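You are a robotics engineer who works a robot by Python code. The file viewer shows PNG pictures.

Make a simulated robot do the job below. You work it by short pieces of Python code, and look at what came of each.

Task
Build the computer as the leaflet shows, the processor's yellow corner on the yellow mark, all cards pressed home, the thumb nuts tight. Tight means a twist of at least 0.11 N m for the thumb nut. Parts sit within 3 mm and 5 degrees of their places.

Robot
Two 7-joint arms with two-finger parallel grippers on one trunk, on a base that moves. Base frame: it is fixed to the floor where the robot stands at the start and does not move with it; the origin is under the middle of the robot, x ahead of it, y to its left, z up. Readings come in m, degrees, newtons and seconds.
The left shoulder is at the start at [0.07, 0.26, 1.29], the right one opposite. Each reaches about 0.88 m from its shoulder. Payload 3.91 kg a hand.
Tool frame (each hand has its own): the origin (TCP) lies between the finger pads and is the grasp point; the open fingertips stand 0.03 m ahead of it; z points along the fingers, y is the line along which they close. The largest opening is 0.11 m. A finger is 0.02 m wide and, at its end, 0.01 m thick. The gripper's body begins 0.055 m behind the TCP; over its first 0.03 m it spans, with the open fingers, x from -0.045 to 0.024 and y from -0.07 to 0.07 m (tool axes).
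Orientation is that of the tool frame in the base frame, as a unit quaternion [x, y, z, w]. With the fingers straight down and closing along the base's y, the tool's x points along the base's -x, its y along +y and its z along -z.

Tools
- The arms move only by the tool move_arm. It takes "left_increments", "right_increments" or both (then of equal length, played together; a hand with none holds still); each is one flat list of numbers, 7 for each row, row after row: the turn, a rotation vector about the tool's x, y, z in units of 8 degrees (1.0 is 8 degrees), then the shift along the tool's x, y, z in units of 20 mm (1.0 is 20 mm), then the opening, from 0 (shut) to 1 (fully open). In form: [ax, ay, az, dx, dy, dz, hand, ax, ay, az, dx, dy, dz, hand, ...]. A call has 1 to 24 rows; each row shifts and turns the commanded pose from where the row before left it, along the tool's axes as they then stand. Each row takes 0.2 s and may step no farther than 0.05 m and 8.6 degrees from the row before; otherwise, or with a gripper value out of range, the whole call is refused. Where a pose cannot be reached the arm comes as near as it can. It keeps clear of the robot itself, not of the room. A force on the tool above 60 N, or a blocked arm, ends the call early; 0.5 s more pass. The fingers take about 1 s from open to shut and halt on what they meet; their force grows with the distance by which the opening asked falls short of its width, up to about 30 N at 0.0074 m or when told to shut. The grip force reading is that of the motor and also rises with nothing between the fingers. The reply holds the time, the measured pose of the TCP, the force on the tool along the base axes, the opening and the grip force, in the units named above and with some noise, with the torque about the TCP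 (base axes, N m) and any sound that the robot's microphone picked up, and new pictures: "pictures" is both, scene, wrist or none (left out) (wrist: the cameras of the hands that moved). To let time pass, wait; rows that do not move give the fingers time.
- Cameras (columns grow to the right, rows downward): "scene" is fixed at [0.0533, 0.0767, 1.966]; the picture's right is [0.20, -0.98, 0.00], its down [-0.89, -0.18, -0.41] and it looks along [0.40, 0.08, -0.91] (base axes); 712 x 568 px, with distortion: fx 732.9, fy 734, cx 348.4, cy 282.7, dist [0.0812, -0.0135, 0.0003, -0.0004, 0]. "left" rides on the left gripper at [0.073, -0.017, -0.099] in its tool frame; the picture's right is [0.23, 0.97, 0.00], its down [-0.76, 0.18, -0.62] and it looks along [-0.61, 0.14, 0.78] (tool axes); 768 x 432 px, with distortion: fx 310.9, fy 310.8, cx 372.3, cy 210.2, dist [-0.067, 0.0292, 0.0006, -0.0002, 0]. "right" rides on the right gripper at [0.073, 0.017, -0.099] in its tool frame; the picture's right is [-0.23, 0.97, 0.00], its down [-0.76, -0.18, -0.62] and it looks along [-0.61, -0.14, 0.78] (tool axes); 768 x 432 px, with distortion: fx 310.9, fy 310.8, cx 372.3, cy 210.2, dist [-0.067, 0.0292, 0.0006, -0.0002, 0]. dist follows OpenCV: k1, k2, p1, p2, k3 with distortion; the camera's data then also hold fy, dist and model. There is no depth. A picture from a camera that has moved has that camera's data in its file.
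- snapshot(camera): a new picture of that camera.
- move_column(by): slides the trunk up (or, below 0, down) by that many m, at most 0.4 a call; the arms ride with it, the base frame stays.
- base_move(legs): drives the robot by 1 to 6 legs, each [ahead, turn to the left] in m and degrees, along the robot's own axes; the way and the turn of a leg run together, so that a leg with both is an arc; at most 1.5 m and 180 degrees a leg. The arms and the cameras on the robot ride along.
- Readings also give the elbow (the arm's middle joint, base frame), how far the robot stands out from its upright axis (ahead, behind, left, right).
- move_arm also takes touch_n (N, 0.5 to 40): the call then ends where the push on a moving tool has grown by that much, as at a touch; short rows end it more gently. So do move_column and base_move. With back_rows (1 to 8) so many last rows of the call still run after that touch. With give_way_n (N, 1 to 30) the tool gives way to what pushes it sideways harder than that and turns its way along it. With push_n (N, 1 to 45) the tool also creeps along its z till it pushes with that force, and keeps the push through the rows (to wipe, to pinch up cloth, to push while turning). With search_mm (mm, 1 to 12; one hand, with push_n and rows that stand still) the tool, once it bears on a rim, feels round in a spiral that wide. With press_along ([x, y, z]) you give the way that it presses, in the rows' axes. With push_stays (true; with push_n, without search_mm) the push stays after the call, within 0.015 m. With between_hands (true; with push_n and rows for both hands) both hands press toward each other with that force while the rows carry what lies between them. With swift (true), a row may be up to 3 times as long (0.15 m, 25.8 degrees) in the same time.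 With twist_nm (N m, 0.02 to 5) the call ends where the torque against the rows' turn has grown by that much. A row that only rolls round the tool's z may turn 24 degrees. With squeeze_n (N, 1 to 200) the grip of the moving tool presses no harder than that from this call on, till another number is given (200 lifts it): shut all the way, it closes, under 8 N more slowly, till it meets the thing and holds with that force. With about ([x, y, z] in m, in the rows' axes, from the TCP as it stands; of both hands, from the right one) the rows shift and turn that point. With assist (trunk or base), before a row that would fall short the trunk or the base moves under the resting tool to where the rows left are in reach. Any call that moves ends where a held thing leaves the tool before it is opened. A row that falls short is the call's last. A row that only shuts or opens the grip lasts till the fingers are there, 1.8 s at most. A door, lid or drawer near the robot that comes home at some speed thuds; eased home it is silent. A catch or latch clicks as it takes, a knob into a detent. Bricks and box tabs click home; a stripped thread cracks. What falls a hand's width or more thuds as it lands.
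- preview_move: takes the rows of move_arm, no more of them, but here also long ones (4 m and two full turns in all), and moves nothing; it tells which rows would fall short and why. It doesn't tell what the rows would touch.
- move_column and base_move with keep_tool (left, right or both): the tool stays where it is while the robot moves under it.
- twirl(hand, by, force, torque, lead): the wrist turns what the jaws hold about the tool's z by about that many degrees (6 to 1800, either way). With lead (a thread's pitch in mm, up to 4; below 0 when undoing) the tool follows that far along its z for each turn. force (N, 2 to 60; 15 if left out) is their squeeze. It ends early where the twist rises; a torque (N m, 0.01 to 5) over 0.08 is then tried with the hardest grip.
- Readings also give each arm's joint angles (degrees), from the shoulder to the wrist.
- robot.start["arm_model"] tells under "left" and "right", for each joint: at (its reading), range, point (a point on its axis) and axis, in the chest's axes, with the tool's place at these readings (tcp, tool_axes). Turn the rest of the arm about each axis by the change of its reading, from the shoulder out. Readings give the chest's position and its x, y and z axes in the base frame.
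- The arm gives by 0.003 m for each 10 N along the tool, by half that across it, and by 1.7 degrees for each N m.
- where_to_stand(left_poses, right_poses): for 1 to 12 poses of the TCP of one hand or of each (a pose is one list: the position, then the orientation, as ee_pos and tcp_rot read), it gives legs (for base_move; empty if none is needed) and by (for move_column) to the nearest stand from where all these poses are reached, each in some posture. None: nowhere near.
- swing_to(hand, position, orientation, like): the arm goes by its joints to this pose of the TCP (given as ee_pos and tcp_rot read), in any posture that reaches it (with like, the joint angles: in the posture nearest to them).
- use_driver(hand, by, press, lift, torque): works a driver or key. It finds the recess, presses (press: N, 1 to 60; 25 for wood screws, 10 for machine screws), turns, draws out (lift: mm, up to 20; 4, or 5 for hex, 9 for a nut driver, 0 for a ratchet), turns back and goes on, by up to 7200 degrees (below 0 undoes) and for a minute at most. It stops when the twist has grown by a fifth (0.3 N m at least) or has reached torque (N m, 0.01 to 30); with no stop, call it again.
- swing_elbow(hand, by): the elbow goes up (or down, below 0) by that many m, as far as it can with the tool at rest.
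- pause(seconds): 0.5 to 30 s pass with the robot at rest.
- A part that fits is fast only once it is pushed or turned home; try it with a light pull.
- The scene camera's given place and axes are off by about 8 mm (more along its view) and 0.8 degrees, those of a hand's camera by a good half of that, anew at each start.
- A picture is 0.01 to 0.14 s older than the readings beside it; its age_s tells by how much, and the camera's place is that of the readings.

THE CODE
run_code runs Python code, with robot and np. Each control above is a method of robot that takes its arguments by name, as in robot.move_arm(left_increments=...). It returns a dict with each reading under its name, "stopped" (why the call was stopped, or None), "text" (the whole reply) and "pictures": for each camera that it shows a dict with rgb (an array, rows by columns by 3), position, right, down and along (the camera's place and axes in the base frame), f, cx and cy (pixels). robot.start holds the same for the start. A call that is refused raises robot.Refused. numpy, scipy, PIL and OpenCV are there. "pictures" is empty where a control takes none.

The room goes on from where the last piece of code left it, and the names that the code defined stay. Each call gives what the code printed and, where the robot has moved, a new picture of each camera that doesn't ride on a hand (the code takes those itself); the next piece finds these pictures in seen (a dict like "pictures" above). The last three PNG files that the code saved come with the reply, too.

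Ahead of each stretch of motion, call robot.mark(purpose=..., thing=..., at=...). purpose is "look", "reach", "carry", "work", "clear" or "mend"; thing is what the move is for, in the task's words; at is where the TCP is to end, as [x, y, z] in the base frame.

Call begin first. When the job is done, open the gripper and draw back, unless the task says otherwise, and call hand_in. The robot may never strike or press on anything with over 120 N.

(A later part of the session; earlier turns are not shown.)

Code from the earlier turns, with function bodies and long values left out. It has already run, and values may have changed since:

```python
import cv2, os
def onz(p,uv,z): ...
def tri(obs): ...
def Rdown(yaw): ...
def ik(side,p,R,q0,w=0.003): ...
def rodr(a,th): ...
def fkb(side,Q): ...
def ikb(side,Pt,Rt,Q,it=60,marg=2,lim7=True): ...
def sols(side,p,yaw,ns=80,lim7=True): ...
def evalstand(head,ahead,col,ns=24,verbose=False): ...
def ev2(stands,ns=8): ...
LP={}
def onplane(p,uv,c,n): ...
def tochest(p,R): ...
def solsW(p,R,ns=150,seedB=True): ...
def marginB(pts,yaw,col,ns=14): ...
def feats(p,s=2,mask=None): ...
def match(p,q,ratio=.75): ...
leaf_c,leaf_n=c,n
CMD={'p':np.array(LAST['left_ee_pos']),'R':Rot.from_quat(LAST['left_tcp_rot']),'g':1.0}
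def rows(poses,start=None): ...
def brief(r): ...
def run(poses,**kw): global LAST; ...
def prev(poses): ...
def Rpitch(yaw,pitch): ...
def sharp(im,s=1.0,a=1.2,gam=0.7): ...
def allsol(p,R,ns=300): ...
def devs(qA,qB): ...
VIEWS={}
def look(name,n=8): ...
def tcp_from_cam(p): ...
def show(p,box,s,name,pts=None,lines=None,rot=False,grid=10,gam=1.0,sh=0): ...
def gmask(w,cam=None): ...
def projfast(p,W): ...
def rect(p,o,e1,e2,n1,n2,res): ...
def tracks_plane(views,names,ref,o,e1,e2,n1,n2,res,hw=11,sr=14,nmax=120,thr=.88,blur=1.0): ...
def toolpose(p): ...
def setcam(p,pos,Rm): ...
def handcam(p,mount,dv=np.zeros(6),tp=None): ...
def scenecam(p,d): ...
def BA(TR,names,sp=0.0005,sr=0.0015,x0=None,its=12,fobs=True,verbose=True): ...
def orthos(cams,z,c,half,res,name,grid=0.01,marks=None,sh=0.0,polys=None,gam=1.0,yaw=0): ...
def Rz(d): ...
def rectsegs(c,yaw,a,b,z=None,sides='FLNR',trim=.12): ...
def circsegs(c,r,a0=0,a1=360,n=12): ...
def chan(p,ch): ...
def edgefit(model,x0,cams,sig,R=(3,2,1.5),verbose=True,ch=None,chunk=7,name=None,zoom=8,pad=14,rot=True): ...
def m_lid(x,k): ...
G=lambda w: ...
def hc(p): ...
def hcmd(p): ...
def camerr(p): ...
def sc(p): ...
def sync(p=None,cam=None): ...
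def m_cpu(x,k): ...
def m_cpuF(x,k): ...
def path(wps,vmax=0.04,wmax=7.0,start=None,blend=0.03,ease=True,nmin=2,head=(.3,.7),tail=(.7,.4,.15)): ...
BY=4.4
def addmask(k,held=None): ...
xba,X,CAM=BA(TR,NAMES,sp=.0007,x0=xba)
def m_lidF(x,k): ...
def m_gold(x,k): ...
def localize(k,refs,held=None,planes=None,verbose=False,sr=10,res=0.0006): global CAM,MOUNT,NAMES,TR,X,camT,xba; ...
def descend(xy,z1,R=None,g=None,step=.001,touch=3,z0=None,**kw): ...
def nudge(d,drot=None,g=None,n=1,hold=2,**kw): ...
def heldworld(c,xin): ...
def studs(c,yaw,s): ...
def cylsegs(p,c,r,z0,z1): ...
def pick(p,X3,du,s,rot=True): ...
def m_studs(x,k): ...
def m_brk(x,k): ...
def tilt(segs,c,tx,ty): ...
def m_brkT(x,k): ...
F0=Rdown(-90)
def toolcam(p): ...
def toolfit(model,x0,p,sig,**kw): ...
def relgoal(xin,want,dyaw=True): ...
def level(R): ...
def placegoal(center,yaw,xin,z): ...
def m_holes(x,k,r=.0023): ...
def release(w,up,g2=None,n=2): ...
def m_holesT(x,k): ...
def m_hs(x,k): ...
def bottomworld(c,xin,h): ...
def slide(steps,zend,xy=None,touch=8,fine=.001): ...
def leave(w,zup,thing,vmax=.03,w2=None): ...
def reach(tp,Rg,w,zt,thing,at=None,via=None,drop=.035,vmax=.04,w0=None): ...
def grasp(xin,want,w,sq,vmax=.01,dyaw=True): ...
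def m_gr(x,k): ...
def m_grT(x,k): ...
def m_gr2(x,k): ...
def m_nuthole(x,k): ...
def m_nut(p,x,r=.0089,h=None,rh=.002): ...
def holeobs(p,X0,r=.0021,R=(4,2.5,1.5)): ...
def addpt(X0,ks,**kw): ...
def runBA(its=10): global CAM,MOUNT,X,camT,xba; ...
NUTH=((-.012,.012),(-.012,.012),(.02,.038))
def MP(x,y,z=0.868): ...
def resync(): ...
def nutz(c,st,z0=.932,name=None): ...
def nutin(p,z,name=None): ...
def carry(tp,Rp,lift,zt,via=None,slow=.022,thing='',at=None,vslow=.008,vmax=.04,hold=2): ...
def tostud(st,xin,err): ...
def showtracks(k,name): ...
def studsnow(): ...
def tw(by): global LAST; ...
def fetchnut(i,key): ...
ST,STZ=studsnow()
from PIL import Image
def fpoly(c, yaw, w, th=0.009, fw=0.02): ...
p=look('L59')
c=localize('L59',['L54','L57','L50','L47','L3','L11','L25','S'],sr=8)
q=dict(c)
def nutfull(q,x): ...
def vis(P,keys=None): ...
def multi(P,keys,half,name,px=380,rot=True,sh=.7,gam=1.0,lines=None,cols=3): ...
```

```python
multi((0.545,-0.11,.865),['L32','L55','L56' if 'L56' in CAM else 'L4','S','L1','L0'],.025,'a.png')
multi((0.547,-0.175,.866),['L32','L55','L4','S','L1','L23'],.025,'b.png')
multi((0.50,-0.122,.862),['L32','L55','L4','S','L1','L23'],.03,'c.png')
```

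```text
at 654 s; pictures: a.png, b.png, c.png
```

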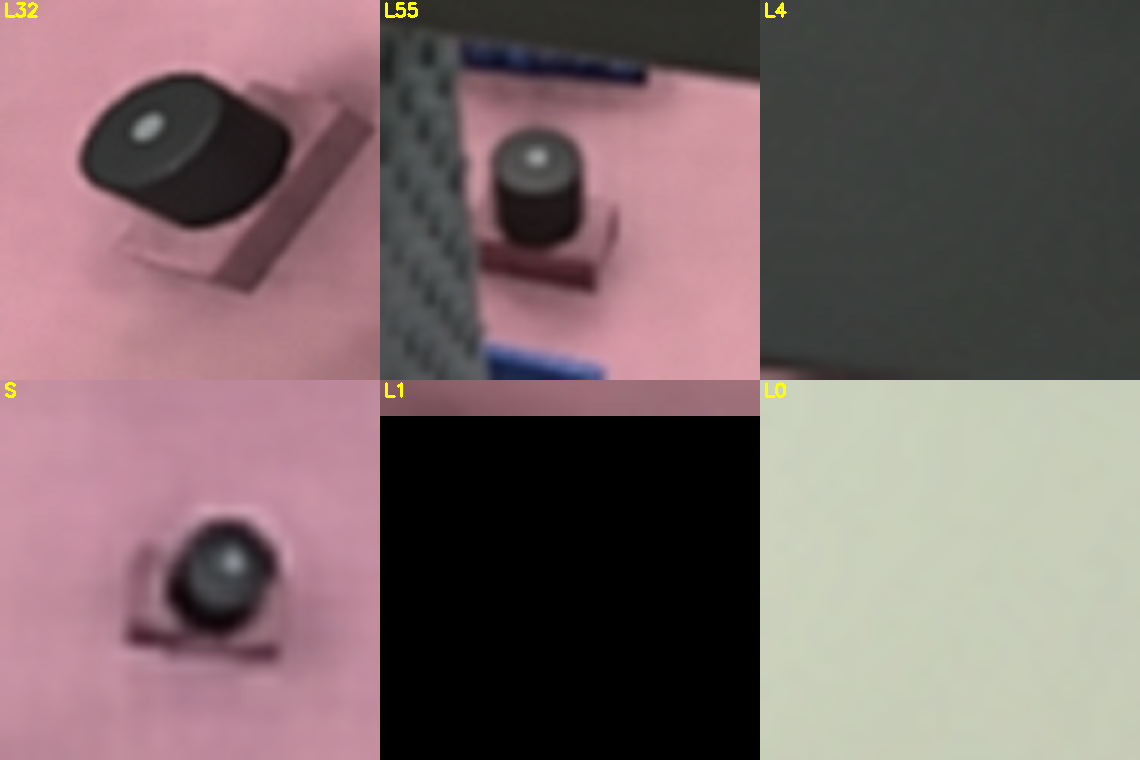

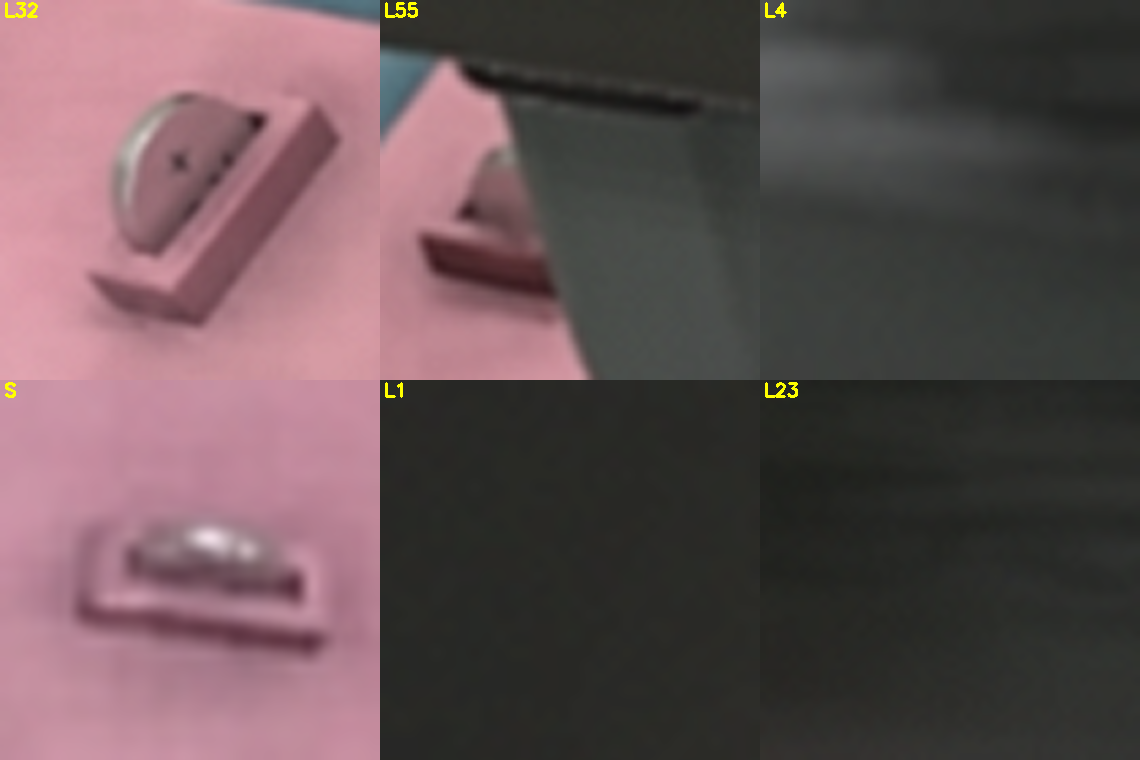

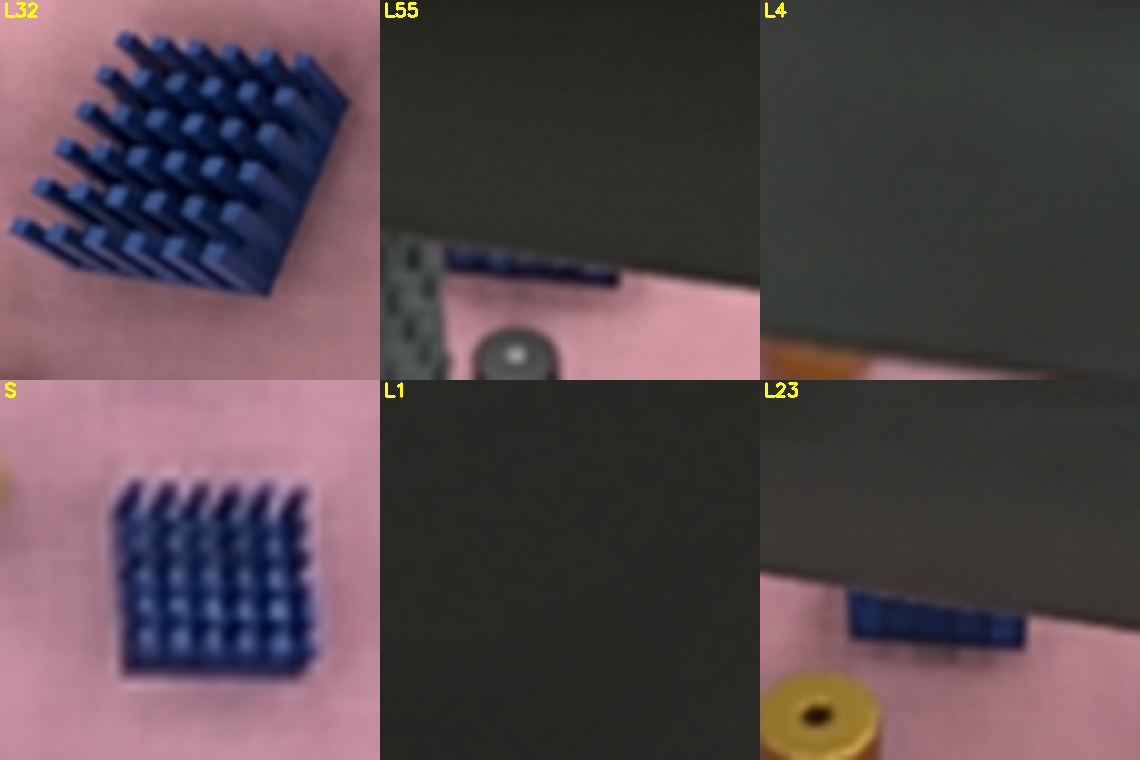

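```python
import os
print(leaf_c,leaf_n,LP)
ln=np.array(leaf_n,float); ln/=np.linalg.norm(ln); ln=ln if ln[2]>0 else -ln
le1=np.cross([0,0,1],ln); le1/=np.linalg.norm(le1); le1=le1 if le1[1]<0 else -le1; le2=np.cross(ln,le1); le2=le2 if le2[2]<0 else -le2
def leafrect(c,u0,v0,u1,v1,res):
    J,I=np.meshgrid(np.arange(u0,u1,res),np.arange(v0,v1,res)); W=(np.array(leaf_c)+J[...,None]*le1+I[...,None]*le2)
    uv=projfast(c,W.reshape(-1,3)).reshape(*J.shape,2).astype(np.float32)
    return cv2.remap(sharp(c['rgb'],1.0,.8,1.0),uv[...,0],uv[...,1],cv2.INTER_CUBIC)
Image.fromarray(leafrect(CAM['S'],-.25,-.2,.25,.2,.0005)).save('a.png')
for k in ('L57','L50','L47','L45','L39','L11','L3','L0','L1','L2','L25','L30'):
    print(k,CAM[k]['position'])
```

```text
[0.6494 0.3999 0.9429] [-0.8638 -0.0198  0.5035] {'bl': array([0.5685, 0.6167, 0.8922]), 'br': array([0.5997, 0.2228, 0.8573]), '10': array([0.689 , 0.3077, 0.9954]), '11': array([0.6167, 0.6138, 0.9456]), '9': array([0.6962, 0.3948, 0.9823]), 'fa tl': array([0.636 , 0.3403, 0.9198]), 'fa br': array([0.6043, 0.2464, 0.8675])}
L57 [0.4377 0.5735 1.0694]
L50 [0.3821 0.6177 1.065 ]
L47 [0.4347 0.6229 1.0563]
L45 [0.4316 0.6228 1.0683]
L39 [0.3865 0.5707 1.0703]
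L11 [0.4096 0.5969 1.0759]
L3 [0.3391 0.4405 1.2241]
L0 [0.4288 0.3639 1.2925]
L1 [0.46   0.167  1.2925]
L2 [0.4679 0.3885 1.0366]
L25 [0.4093 0.5988 1.0778]
L30 [0.408  0.5965 1.0667]
at 654 s; pictures: a.png
```

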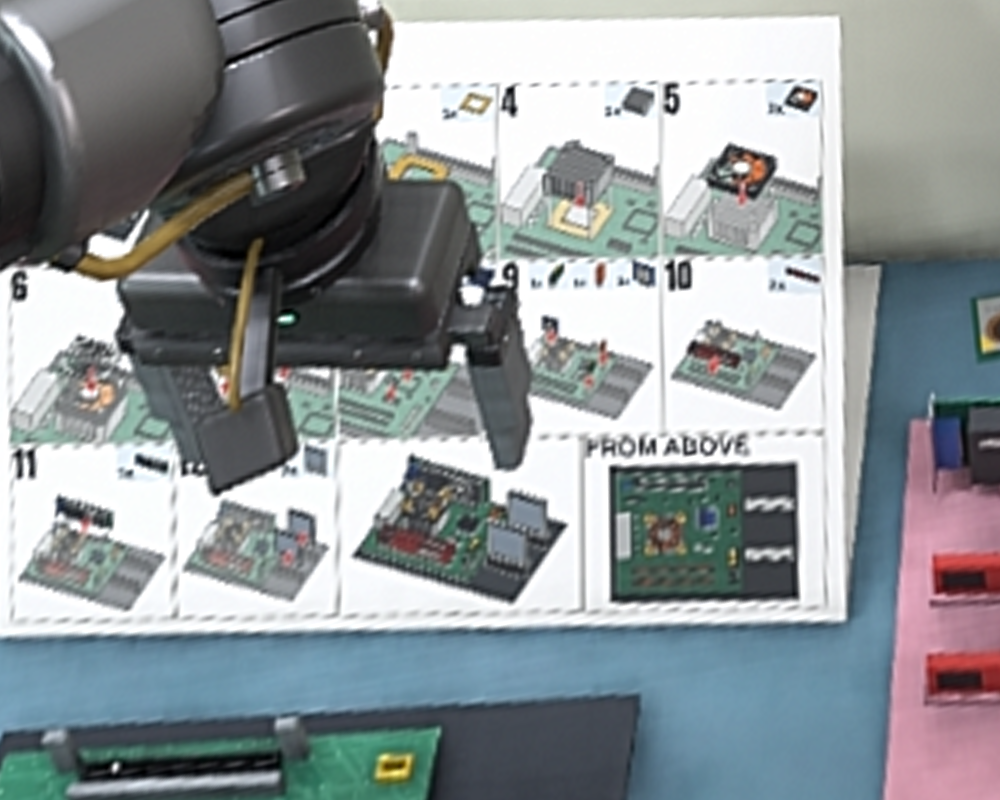

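```python
Image.fromarray(leafrect(CAM['L2'],-.09,-.075,.085,.025,.00014)).save('a.png')
Image.fromarray(leafrect(CAM['L2'],-.085,.015,.165,.112,.00018)).save('b.png')
```

```text
at 654 s; pictures: a.png, b.png
```

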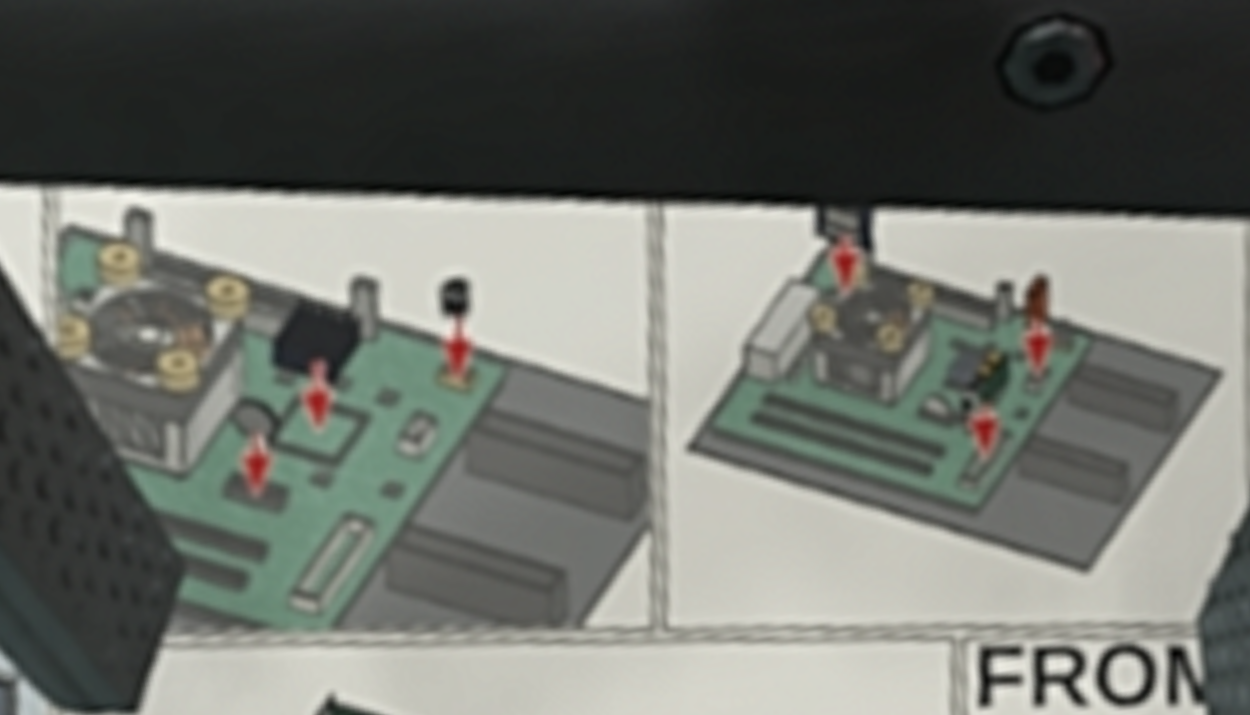

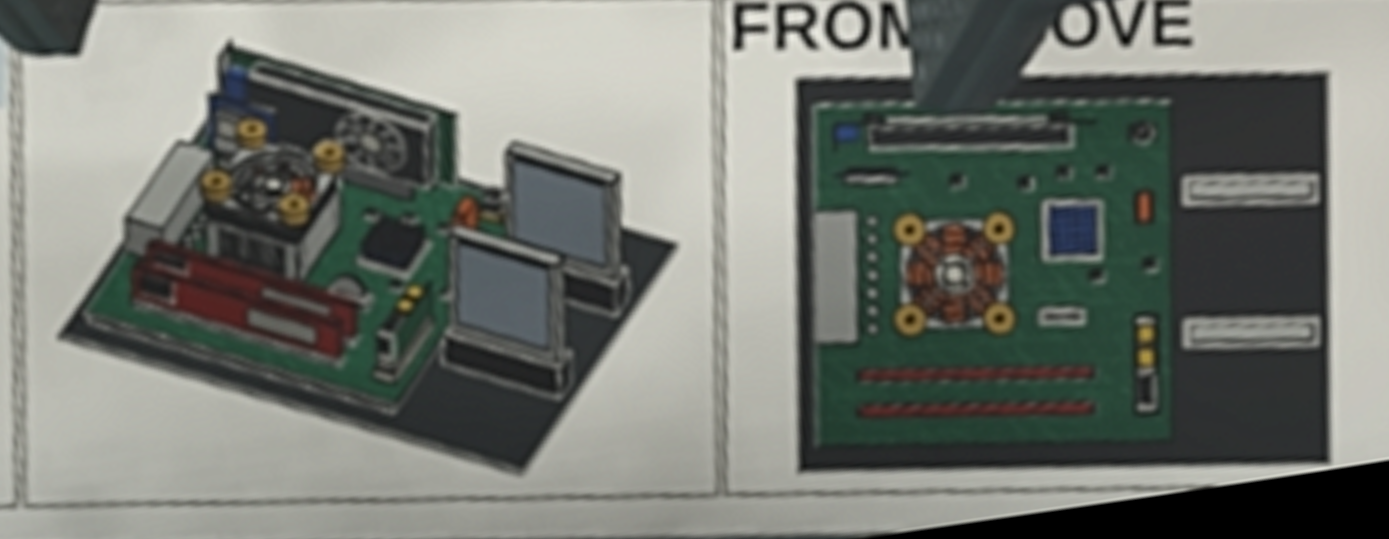

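```python
def noocc(k):
    q=dict(CAM[k] if isinstance(k,str) else k); q.pop('occ',None); return q
def ang(p,x): d=p['position'][:2]-np.array(x[:2]); return np.degrees(np.arctan2(d[1],d[0]))
def m_can(p,x):  # x,y,ztop,r,h
    a=ang(p,x); return circsegs(x[:3],x[3],n=10)+circsegs([x[0],x[1],x[2]-x[4]],x[3],a-60,a+60,n=4)+cylsegs(p,x,x[3],x[2]-x[4]*.85,x[2]-x[4]*.15)
def dot(c,P,R=6):
    u=projfast(c,np.array([P]))[0].round().astype(int); f=cv2.GaussianBlur(c['rgb'].astype(np.float32).min(2),(0,0),.7); f=f-cv2.GaussianBlur(f,(0,0),2.)
    s=f[u[1]-R:u[1]+R+1,u[0]-R:u[0]+R+1]; i,j=np.unravel_index(s.argmax(),s.shape); i+=u[1]-R; j+=u[0]-R
    w=np.maximum(f[i-2:i+3,j-2:j+3]-f[i,j]*.3,0); yy,xx=np.mgrid[-2:3,-2:3]; return np.array([j+(w*xx).sum()/w.sum(),i+(w*yy).sum()/w.sum()])
obs=[(CAM[k],dot(CAM[k],(.545,-.112,.873),R)) for k,R in (('L32',8),('L55',5),('S',2))]
Xb,e=tri(obs); print(Xb,e)
cs=[noocc(k) for k in ('L32','L55')]
xb=edgefit(lambda x,k:m_can(cs[k],x),np.r_[Xb,.006,.011],cs,[.001,.001,.001,.001,.003],R=(2.5,1.5,1.2),name='a.png',zoom=10)
multi((.521,.422,.868),['L59','L54','L36','L3','L2','L0'],.018,'b.png')
```

```text
[ 0.5466 -0.1129  0.8711] [array([-0.8, -0.7]), array([0. , 0.2]), array([ 0.1, -0.3])]
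fit [ 0.547  -0.113   0.8708  0.006   0.0103] sd [0.0001 0.     0.0001 0.     0.0001] n 33 med px 0.11
at 654 s; pictures: a.png, b.png
```

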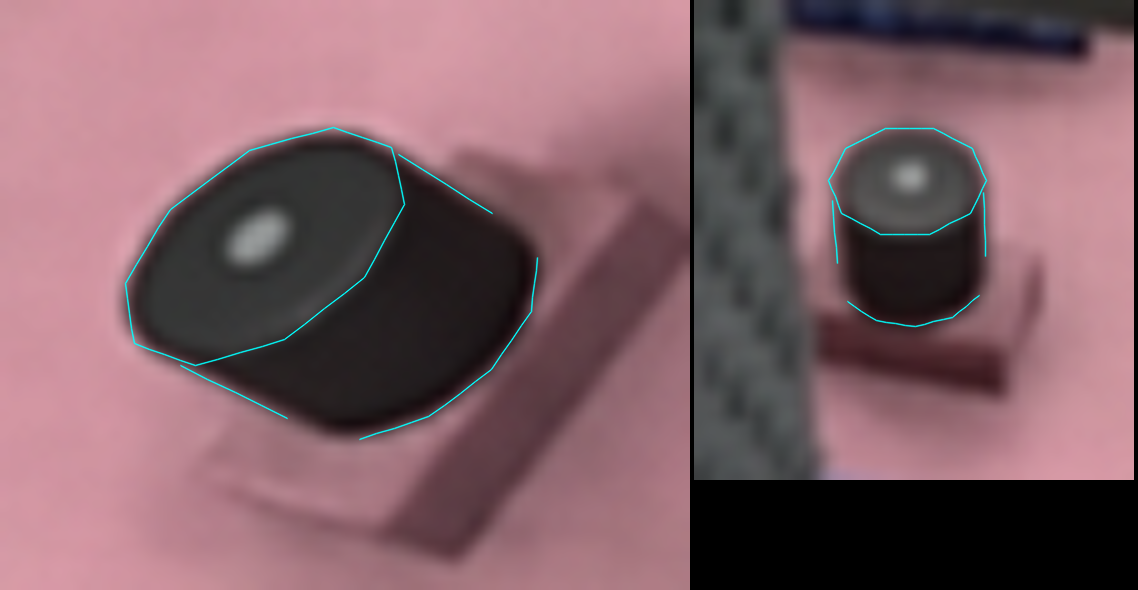

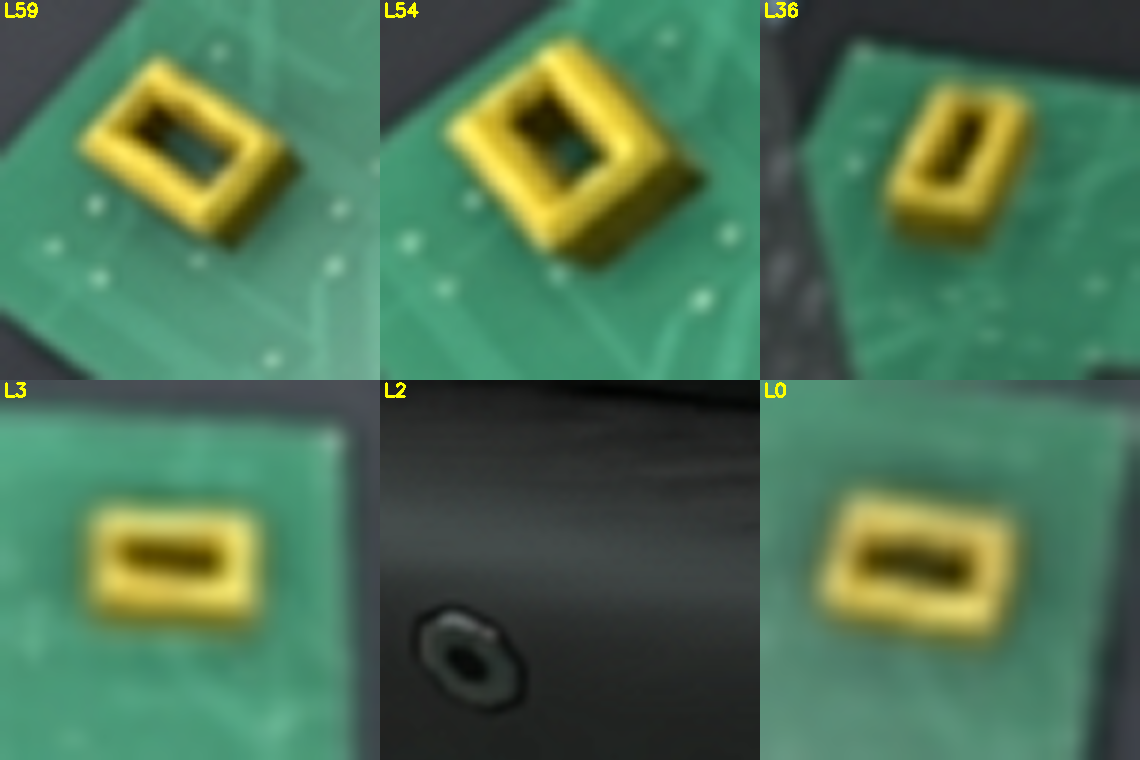

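```python
def boxsegs(p,c,yaw,a,b,z1,z0,top='FLNR',trim=.12,vert=True):
    """visible outline edges of a box"""
    R=Rz(yaw); d=R.inv().apply(p['position']-np.r_[c[:2],z1]); o=rectsegs(np.r_[c[:2],z1],yaw,a,b,sides=top,trim=trim)
    s=('F' if d[0]>a/2 else '')+('N' if d[0]<-a/2 else '')+('L' if d[1]>b/2 else '')+('R' if d[1]<-b/2 else '')
    o+=rectsegs(np.r_[c[:2],z0],yaw,a,b,sides=s,trim=trim)
    return o
cs=[noocc(k) for k in ('L59','L54','L36','L3')]
def m_hdr(x,k):
    o=rectsegs(x[:3],x[3],x[4],x[5]); return [(a,b,[1,.3,-1.3]) for a,b in o]
for i,k in enumerate(cs):
    print(onz(k,dot(k,(.521,.422,.87),1),.87) if 0 else '',end='')
xh_=edgefit(m_hdr,[.521,.4225,.870,BY,.0105,.017],cs,[.002,.002,.002,.3,.002,.002],R=(3,2,1.5),name='a.png',zoom=[8,8,8,10],pad=8)
orthos(cs,xh_[2],xh_[:2],.013,.00006,'b.png',grid=.005,marks=[xh_[:2]])
cs=[noocc(k) for k in ('L32','L55','S')]
orthos(cs,0.8602,xb[:2],.018,.0001,'c.png',grid=.005,marks=[xb[:2]],sh=.7)
```

```text
fit [0.5188 0.423  0.8716 4.4122 0.0094 0.0177] sd [0.0001 0.0002 0.0003 0.2798 0.0001 0.0002] n 28 med px 0.26
at 654 s; pictures: a.png, b.png, c.png
```

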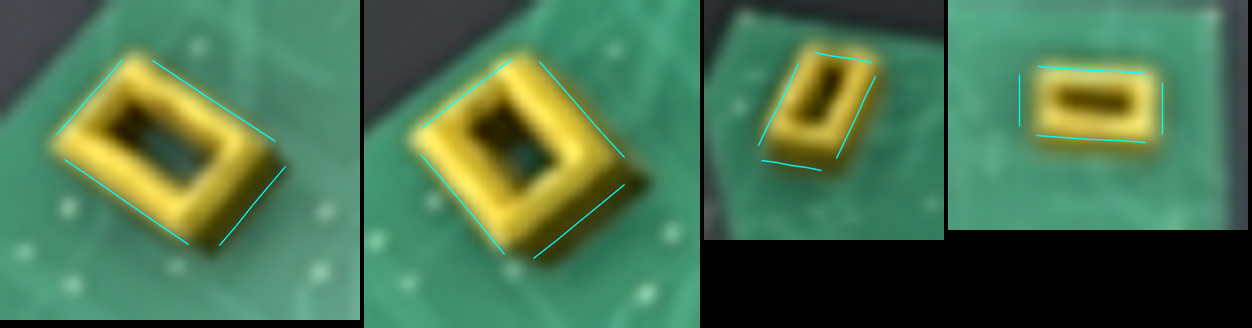

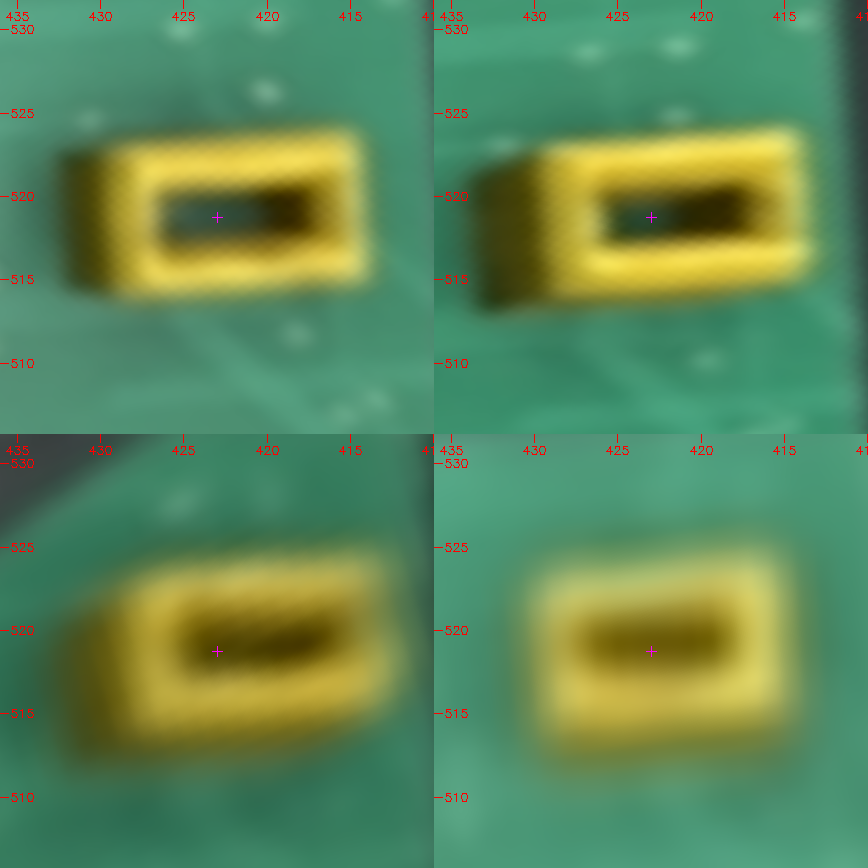

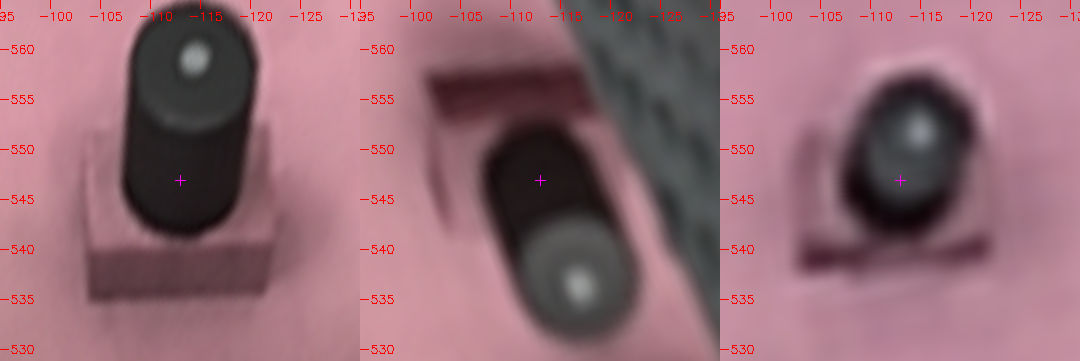

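```python
MY=2.8
BUZ=xb.copy(); HDR=np.array([.5189,.4223,.8722])
sync(VIEWS['L59'],cam=CAM['L59'])
def goto(tp,Rg,w,zup,zt,thing,at,drop=.04,via=None,vmax=.045,purpose='reach',hold=1,wmax=8,back=.04,w0=None,go=True):
    p0=CMD['p'].copy(); d=tp[:2]-p0[:2]; d/=np.linalg.norm(d); g=G(w)
    W=[(np.r_[p0[:2],zup],level(CMD['R']),G(w0) if w0 else None)] if zup>p0[2]+.002 else []
    W+=[(np.r_[p0[:2]+d*.04,zt],None,None)]+(via or [])+[(np.r_[tp[:2]-d*back,max(tp[2]+drop+.005,min(zt,tp[2]+drop+.03))],Rg,g),(tp+[0,0,drop*.6],Rg,g),(tp,Rg,g)]
    ps=path(W,blend=.015,wmax=wmax,tail=(.6,.35,.15),vmax=vmax); ps+=[ps[-1]]*hold
    r=prev(ps)
    if 'every row' not in r['text'] or not go: return None
    robot.mark(purpose=purpose,thing=thing,at=[float(v) for v in at])
    return run(ps)
gz=BUZ[2]+.0227
r=goto(np.r_[BUZ[:2],gz+.016],Rdown(-90+MY),.026,.982,.995,'buzzer',[BUZ[0],BUZ[1],gz])
p=look('L60'); camerr(p); addmask('L60'); Image.fromarray(p['rgb']).save('a.png')
```

```text
sync shift mm [ 1.02  0.35 -0.87] [-0.02 -0.1  -0.31]
20 rows: every row is in reach
t 658.8 pos [ 0.5479 -0.1152  0.9107] err mm [ 1.  -2.2  1.2] rot err [-0.01  0.32  0.12] F [0.2, 0.3, 0.8] T [0.04, 0.01, 0.02] w 0.0259 gf 0.0
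   q [89.0, 7.8, -114.4, 87.6, -65.6, 0.3, 82.2] chest z 1.2942 stopped: None
   | left joints allow a turn about the tool's z of: [270.0, -90.0]
cam-derived tcp err mm [ 0.42 -1.17  0.19] rot [0.2  0.36 0.04]
at 659 s; pictures: scene, a.png
```

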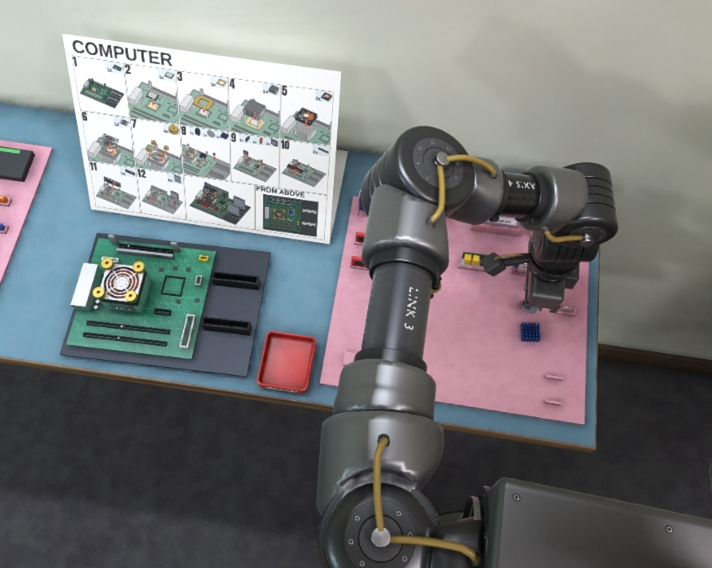

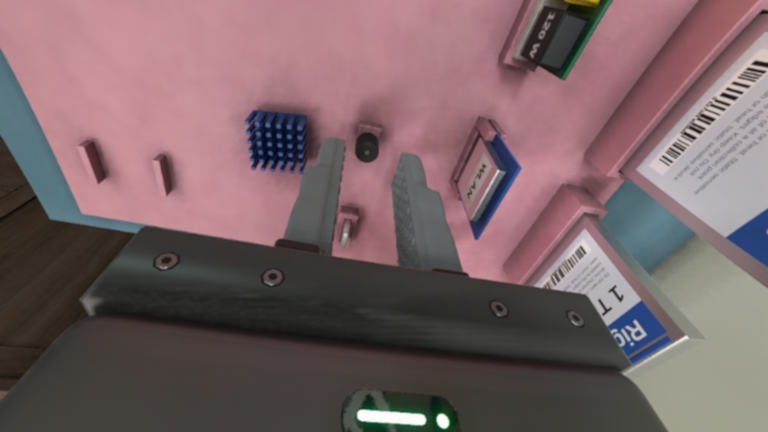

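```python
MATP=[(np.array([0.40,-0.22,0.855]),0.36,0.42)]
c=localize('L60',['L55','L43','L48','L37','L32','L4','S'],planes=MATP)
q=noocc(c)
x=edgefit(lambda x,k:m_can(q,x),BUZ,[q],[.002,.002,.00001,.00001,.00001],R=(4,2,1.2),name='a.png',zoom=12)
print(x[:3]-BUZ[:3], x[:3]-c['tcp'])
```

```text
L60 28 tracks; tcp [ 0.5486 -0.1143  0.9105] err to cmd [ 1.63 -1.37  0.94] [0.19 0.34 0.09] mount [ 3.36  0.1  -4.06]
fit [ 0.5467 -0.1131  0.8708  0.006   0.0103] sd [0.0001 0.0001 0.     0.     0.    ] n 15 med px 0.12
[-0.0003 -0.0001  0.    ] [-0.0019  0.0013 -0.0396]
at 659 s; pictures: a.png
```

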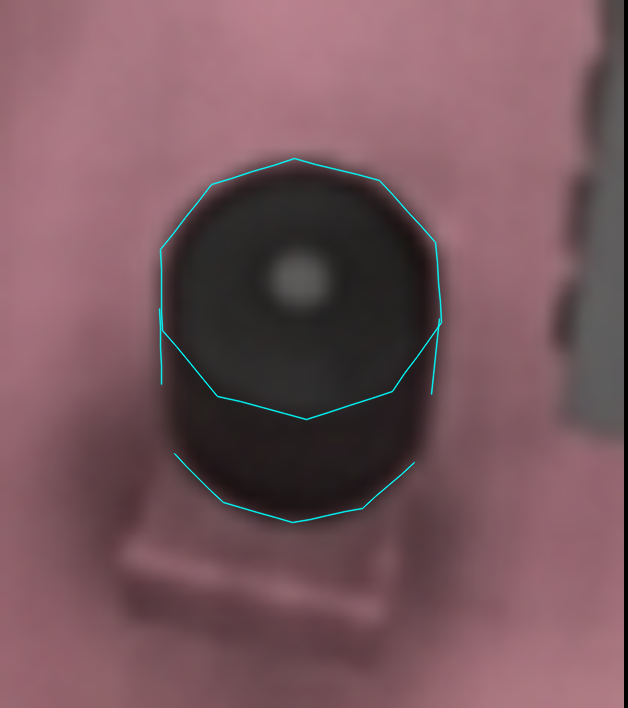

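```python
def take(tg,Rg,w,sq,vmax=.01,nclose=3):
    p0=CMD['p']; mid=np.r_[tg[:2],tg[2]+(p0[2]-tg[2])*.55]
    ps=path([(mid,Rg,G(w)),(tg,Rg,G(w))],vmax=vmax,head=(.7,),tail=(.6,.25),blend=.003); ps+=[(tg,Rg,0)]*nclose
    r=prev(ps)
    if 'every row' in r['text']: return run(ps,squeeze_n=sq)
sync(p,cam=c)
r=take(np.array([x[0]+.0002,x[1],x[2]+.0227]),Rdown(-90+MY),.022,25)
p=look('L61'); c=localize('L61',['L60','L55','L43','L32'],planes=MATP,held=NUTH)
qt=toolcam(p); qt.pop('occ',None); q=noocc(c)
x=edgefit(lambda x,k:m_can(q,x),BUZ,[q],[.002,.002,.00001,.00001,.00001],R=(3,2,1.2),name='a.png',zoom=10,pad=30)
Rw=c['Rt']*F0.inv(); xin=np.r_[Rw.inv().apply(x[:3]-c['tcp']),MY-Rw.as_rotvec(degrees=True)[2]]; print(xin)
```

```text
sync shift mm [ 1.63 -1.37  0.94] [0.19 0.34 0.09]
7 rows: every row is in reach
t 661.2 pos [ 0.5474 -0.1113  0.8927] err mm [ 0.5  1.8 -0.8] rot err [-0.32 -0.17  0.12] F [-1.2, 0.2, 0.6] T [-0.01, 0.01, -0.01] w 0.0109 gf 20.2
   q [87.1, 8.3, -115.0, 87.1, -64.2, -1.8, 81.3] chest z 1.294 stopped: None
   | left joints allow a turn about the tool's z of: [270.0, -100.0]
L61 38 tracks; tcp [ 0.5466 -0.1113  0.8933] err to cmd [-0.24  1.74 -0.23] [-0.1  -0.14  0.14] mount [ 3.32  0.13 -3.97]
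fit [ 0.5472 -0.113   0.8708  0.006   0.0103] sd [0.0001 0.0001 0.     0.     0.    ] n 14 med px 0.14
[ 0.0004 -0.0017 -0.0225 -0.139 ]
at 661 s; pictures: scene, a.png
```

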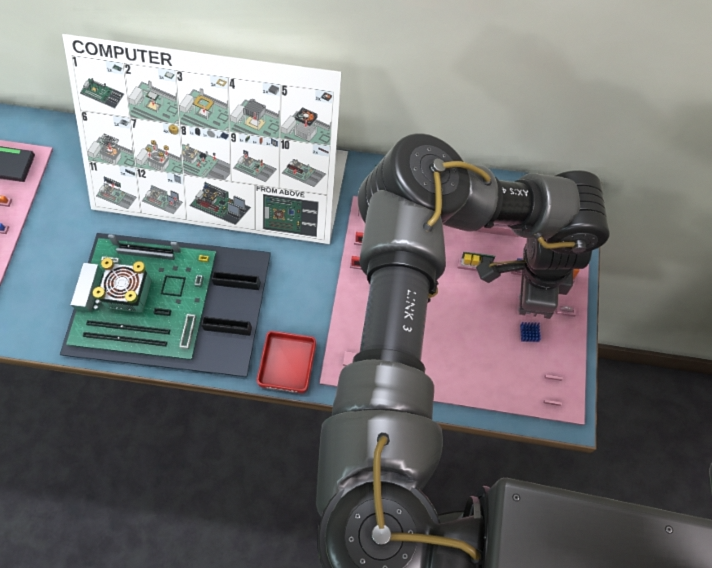

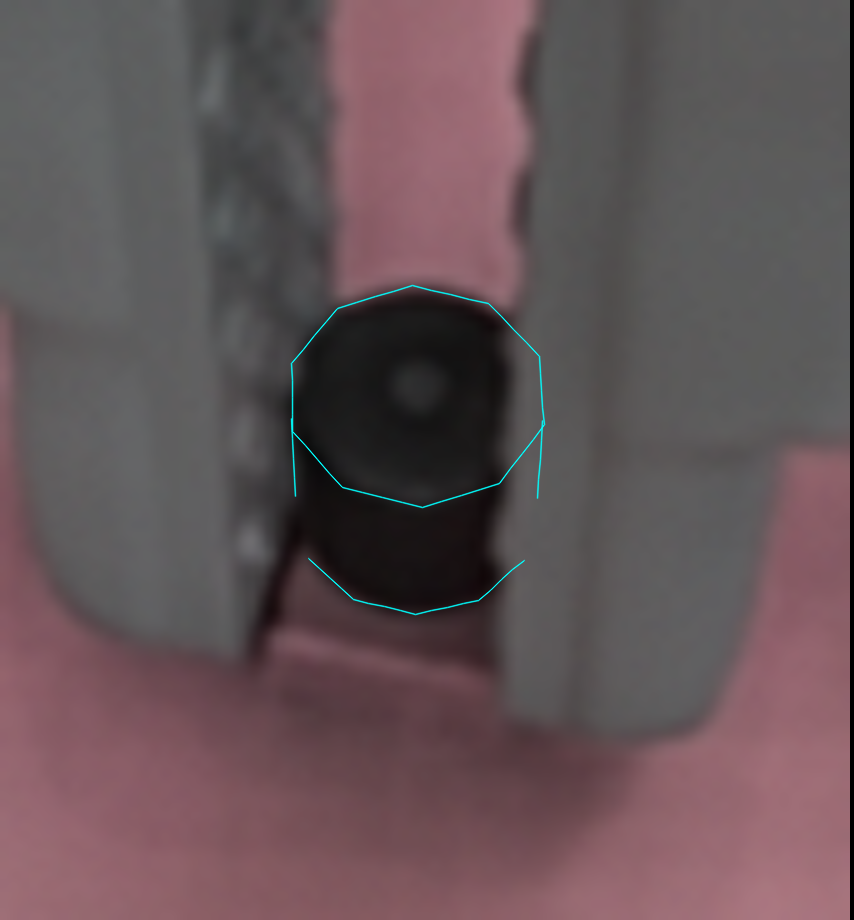

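```python
def haul(tp,Rp,out,zt,thing,at,drop=.03,via=None,vmax=.045,hold=2,wmax=7.5,back=.035,vout=.008,lift=None,go=True,purpose='carry'):
    p0=CMD['p'].copy(); R0_=CMD['R']; g=CMD['g']; d=tp[:2]-p0[:2]; d/=np.linalg.norm(d)
    n=max(2,int(np.ceil(out/vout))+1); s=np.linspace(0,1,n+1)[1:]**1.6*out
    ps=[(p0+[0,0,v],R0_,g) for v in s]; st_=dict(p=ps[-1][0],R=R0_,g=g)
    W=[(np.r_[p0[:2],lift or max(zt-.015,p0[2]+out+.012)],None,g),(np.r_[p0[:2]+d*.04,zt],None,g)]+(via or [])+[(np.r_[tp[:2]-d*back,max(zt,tp[2]+drop)],Rp,g),(tp+[0,0,drop*.6],Rp,g),(tp,Rp,g)]
    ps+=path(W,start=st_,blend=.012,head=(.4,.75),tail=(.6,.35,.18,.07),vmax=vmax,wmax=wmax); ps+=[ps[-1]]*hold
    if len(ps)>24 and vmax<.0489: return haul(tp,Rp,out,zt,thing,at,drop,via,min(vmax*1.05,.049),hold,min(wmax*1.05,8.4),back,vout,lift,go,purpose)
    if len(ps)>24: ps=ps[:max(24,len(ps)-hold)]
    r=prev(ps)
    if 'every row' not in r['text'] or not go: return None
    robot.mark(purpose=purpose,thing=thing,at=[float(v) for v in at])
    return run(ps)
XIN=xin.copy()
tp,Rp=placegoal(HDR,BY,XIN,HDR[2]+.0103-XIN[2]+.011); print(tp)
r=haul(tp,Rp,.009,.965,'buzzer',[tp[0],tp[1],HDR[2]+.0103-XIN[2]])
p=look('L62'); camerr(p); Image.fromarray(p['rgb']).save('a.png')
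BRP=[(np.array([0.33,0.3,0.867]),0.22,0.32)]
c=localize('L62',['L59','L57','L54','L36','L3','L11'],held=((-.008,.008),(-.008,.008),(.02,.04)))
```

```text
[0.5184 0.4239 0.916 ]
23 rows: every row is in reach
t 666.0 pos [0.5172 0.4237 0.9142] err mm [-1.2 -0.2 -1.8] rot err [-0.16 -0.01  0.24] F [0.2, 0.0, 0.4] T [0.01, -0.02, 0.02] w 0.0109 gf 20.6
   q [92.2, 60.5, -124.4, 66.2, -60.1, 13.7, 13.0] chest z 1.2942 stopped: None
   | left joints allow a turn about the tool's z of: [190.0, -170.0]
cam-derived tcp err mm [-1.18 -0.6  -1.33] rot [0.04 0.02 0.19]
L62 43 tracks; tcp [0.5165 0.4242 0.9144] err to cmd [-1.92  0.24 -1.59] [0.06 0.04 0.2 ] mount [ 3.35  0.06 -3.94]
at 666 s; pictures: scene, a.png
```

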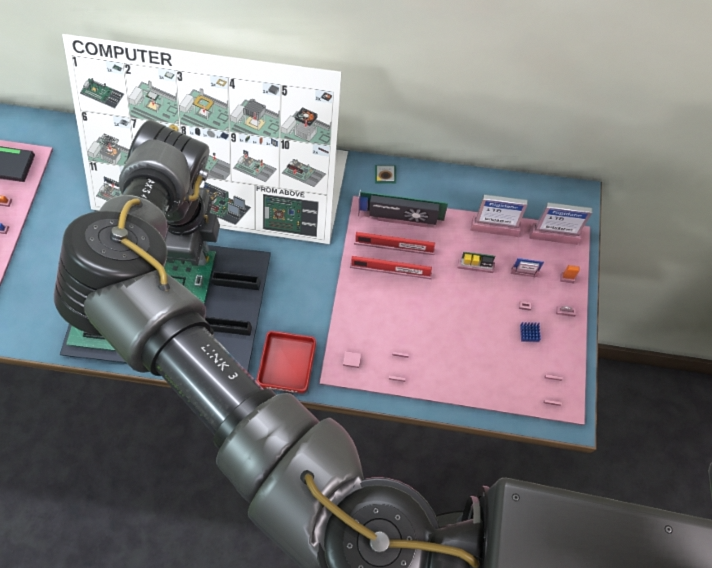

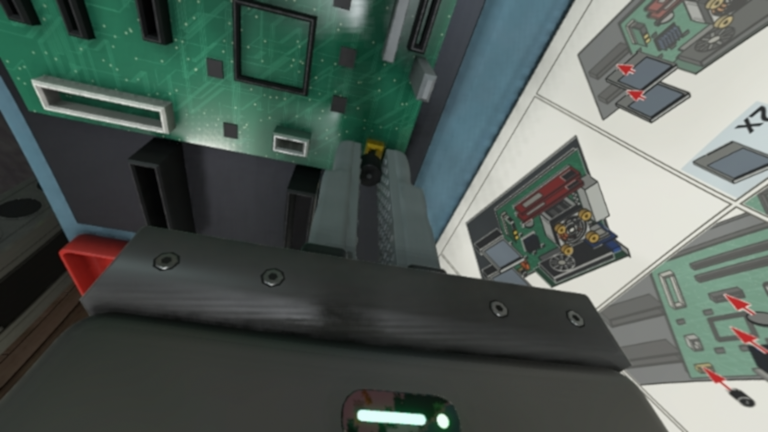

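```python
q=noocc(c); qt=toolcam(p); qt.pop('occ',None)
def m_canT(p,x):
    a=ang(p,x); return circsegs(x[:3],x[3],a+130,a+230,n=3)+circsegs(x[:3],x[3],a-50,a+50,n=3)+circsegs([x[0],x[1],x[2]-x[4]],x[3],a-50,a+50,n=3)
print('dot now',onz(qt,dot(qt,XIN[:3],5),XIN[2]))
qt0=toolcam(VIEWS['L61']); print('dot at grasp',onz(qt0,dot(qt0,XIN[:3],5),XIN[2]))
print(heldworld(c,XIN),HDR)
hl=rectsegs(HDR,BY,.0094,.0156,trim=0)+rectsegs(HDR,BY,.0094,.0156,z=HDR[2]-.005,trim=0,sides='L')
hw,_=heldworld(c,XIN)
multi(HDR+[0,0,.006],[q],.018,'a.png',px=800,cols=1,gam=.7,lines=hl)
multi(HDR+[0,0,.006],[q],.018,'b.png',px=800,cols=1,gam=.6)
```

```text
dot now [ 0.0005 -0.0021 -0.0225]
dot at grasp [ 0.0004 -0.002  -0.0225]
(array([0.517 , 0.4226, 0.8919]), np.float64(4.603670596787211)) [0.5189 0.4223 0.8722]
at 666 s; pictures: a.png, b.png
```

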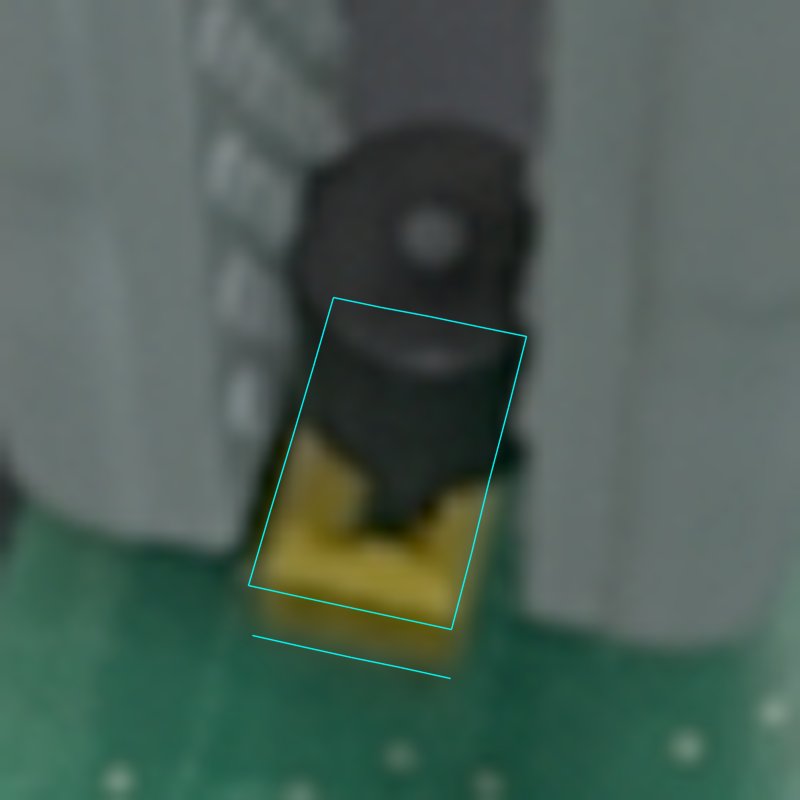

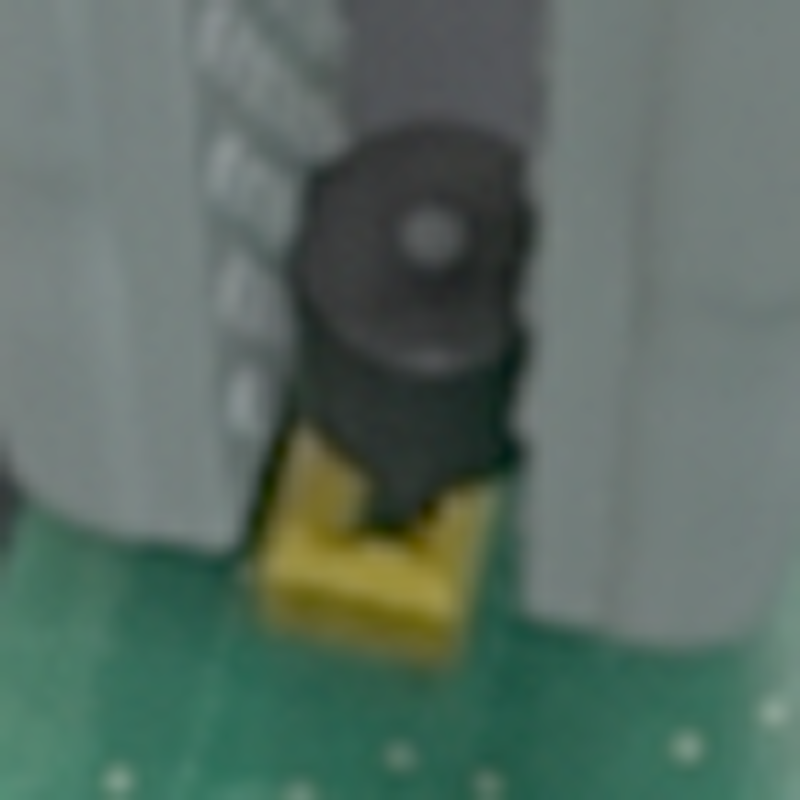

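```python
sync(p,cam=c)
xy=CMD['p'][:2]+[.0011,-.0002]
r=slide([.0015,.0015,.0012],0.899,xy=xy,touch=10,fine=.001)
p=look('L63'); c=localize('L63',['L62','L59','L57'],held=((-.008,.008),(-.008,.008),(.02,.04)))
q=noocc(c); qt=toolcam(p); print('dot now',onz(qt,dot(qt,XIN[:3],5),XIN[2])); print(heldworld(c,XIN))
multi(HDR+[0,0,.006],[q],.018,'a.png',px=800,cols=1,gam=.7)
```

```text
sync shift mm [-1.92  0.24 -1.59] [0.06 0.04 0.2 ]
14 rows
t 669.0 pos [0.5186 0.4236 0.9072] err mm [ 1.  -0.4  8. ] rot err [-0.38 -0.05 -0.12] F [-2.1, -2.0, 1.6] T [-0.05, 0.03, 0.03] w 0.0109 gf 20.5
   q [90.7, 59.7, -124.2, 64.6, -59.2, 14.4, 12.6] chest z 1.2941 stopped: stopped in row 12 (left hand): the force on the tool changed by as much as was asked; the commanded pose now lies on the row's line, as far along as the tool got
   | left joints allow a turn about the tool's z of: [190.0, -170.0]
   | heard: snap
   | stopped in row 12 (left hand): the force on the tool changed by as much as was asked; the commanded pose now lies on the row's line, as far along as the tool got
L63 62 tracks; tcp [0.5183 0.4236 0.907 ] err to cmd [ 0.68 -0.36 -0.24] [-0.13  0.04 -0.07] mount [ 3.33  0.09 -4.04]
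dot now [ 0.0004 -0.0021 -0.0225]
(array([0.5187, 0.422 , 0.8845]), np.float64(4.537019530976621))
at 669 s; pictures: scene, a.png
```

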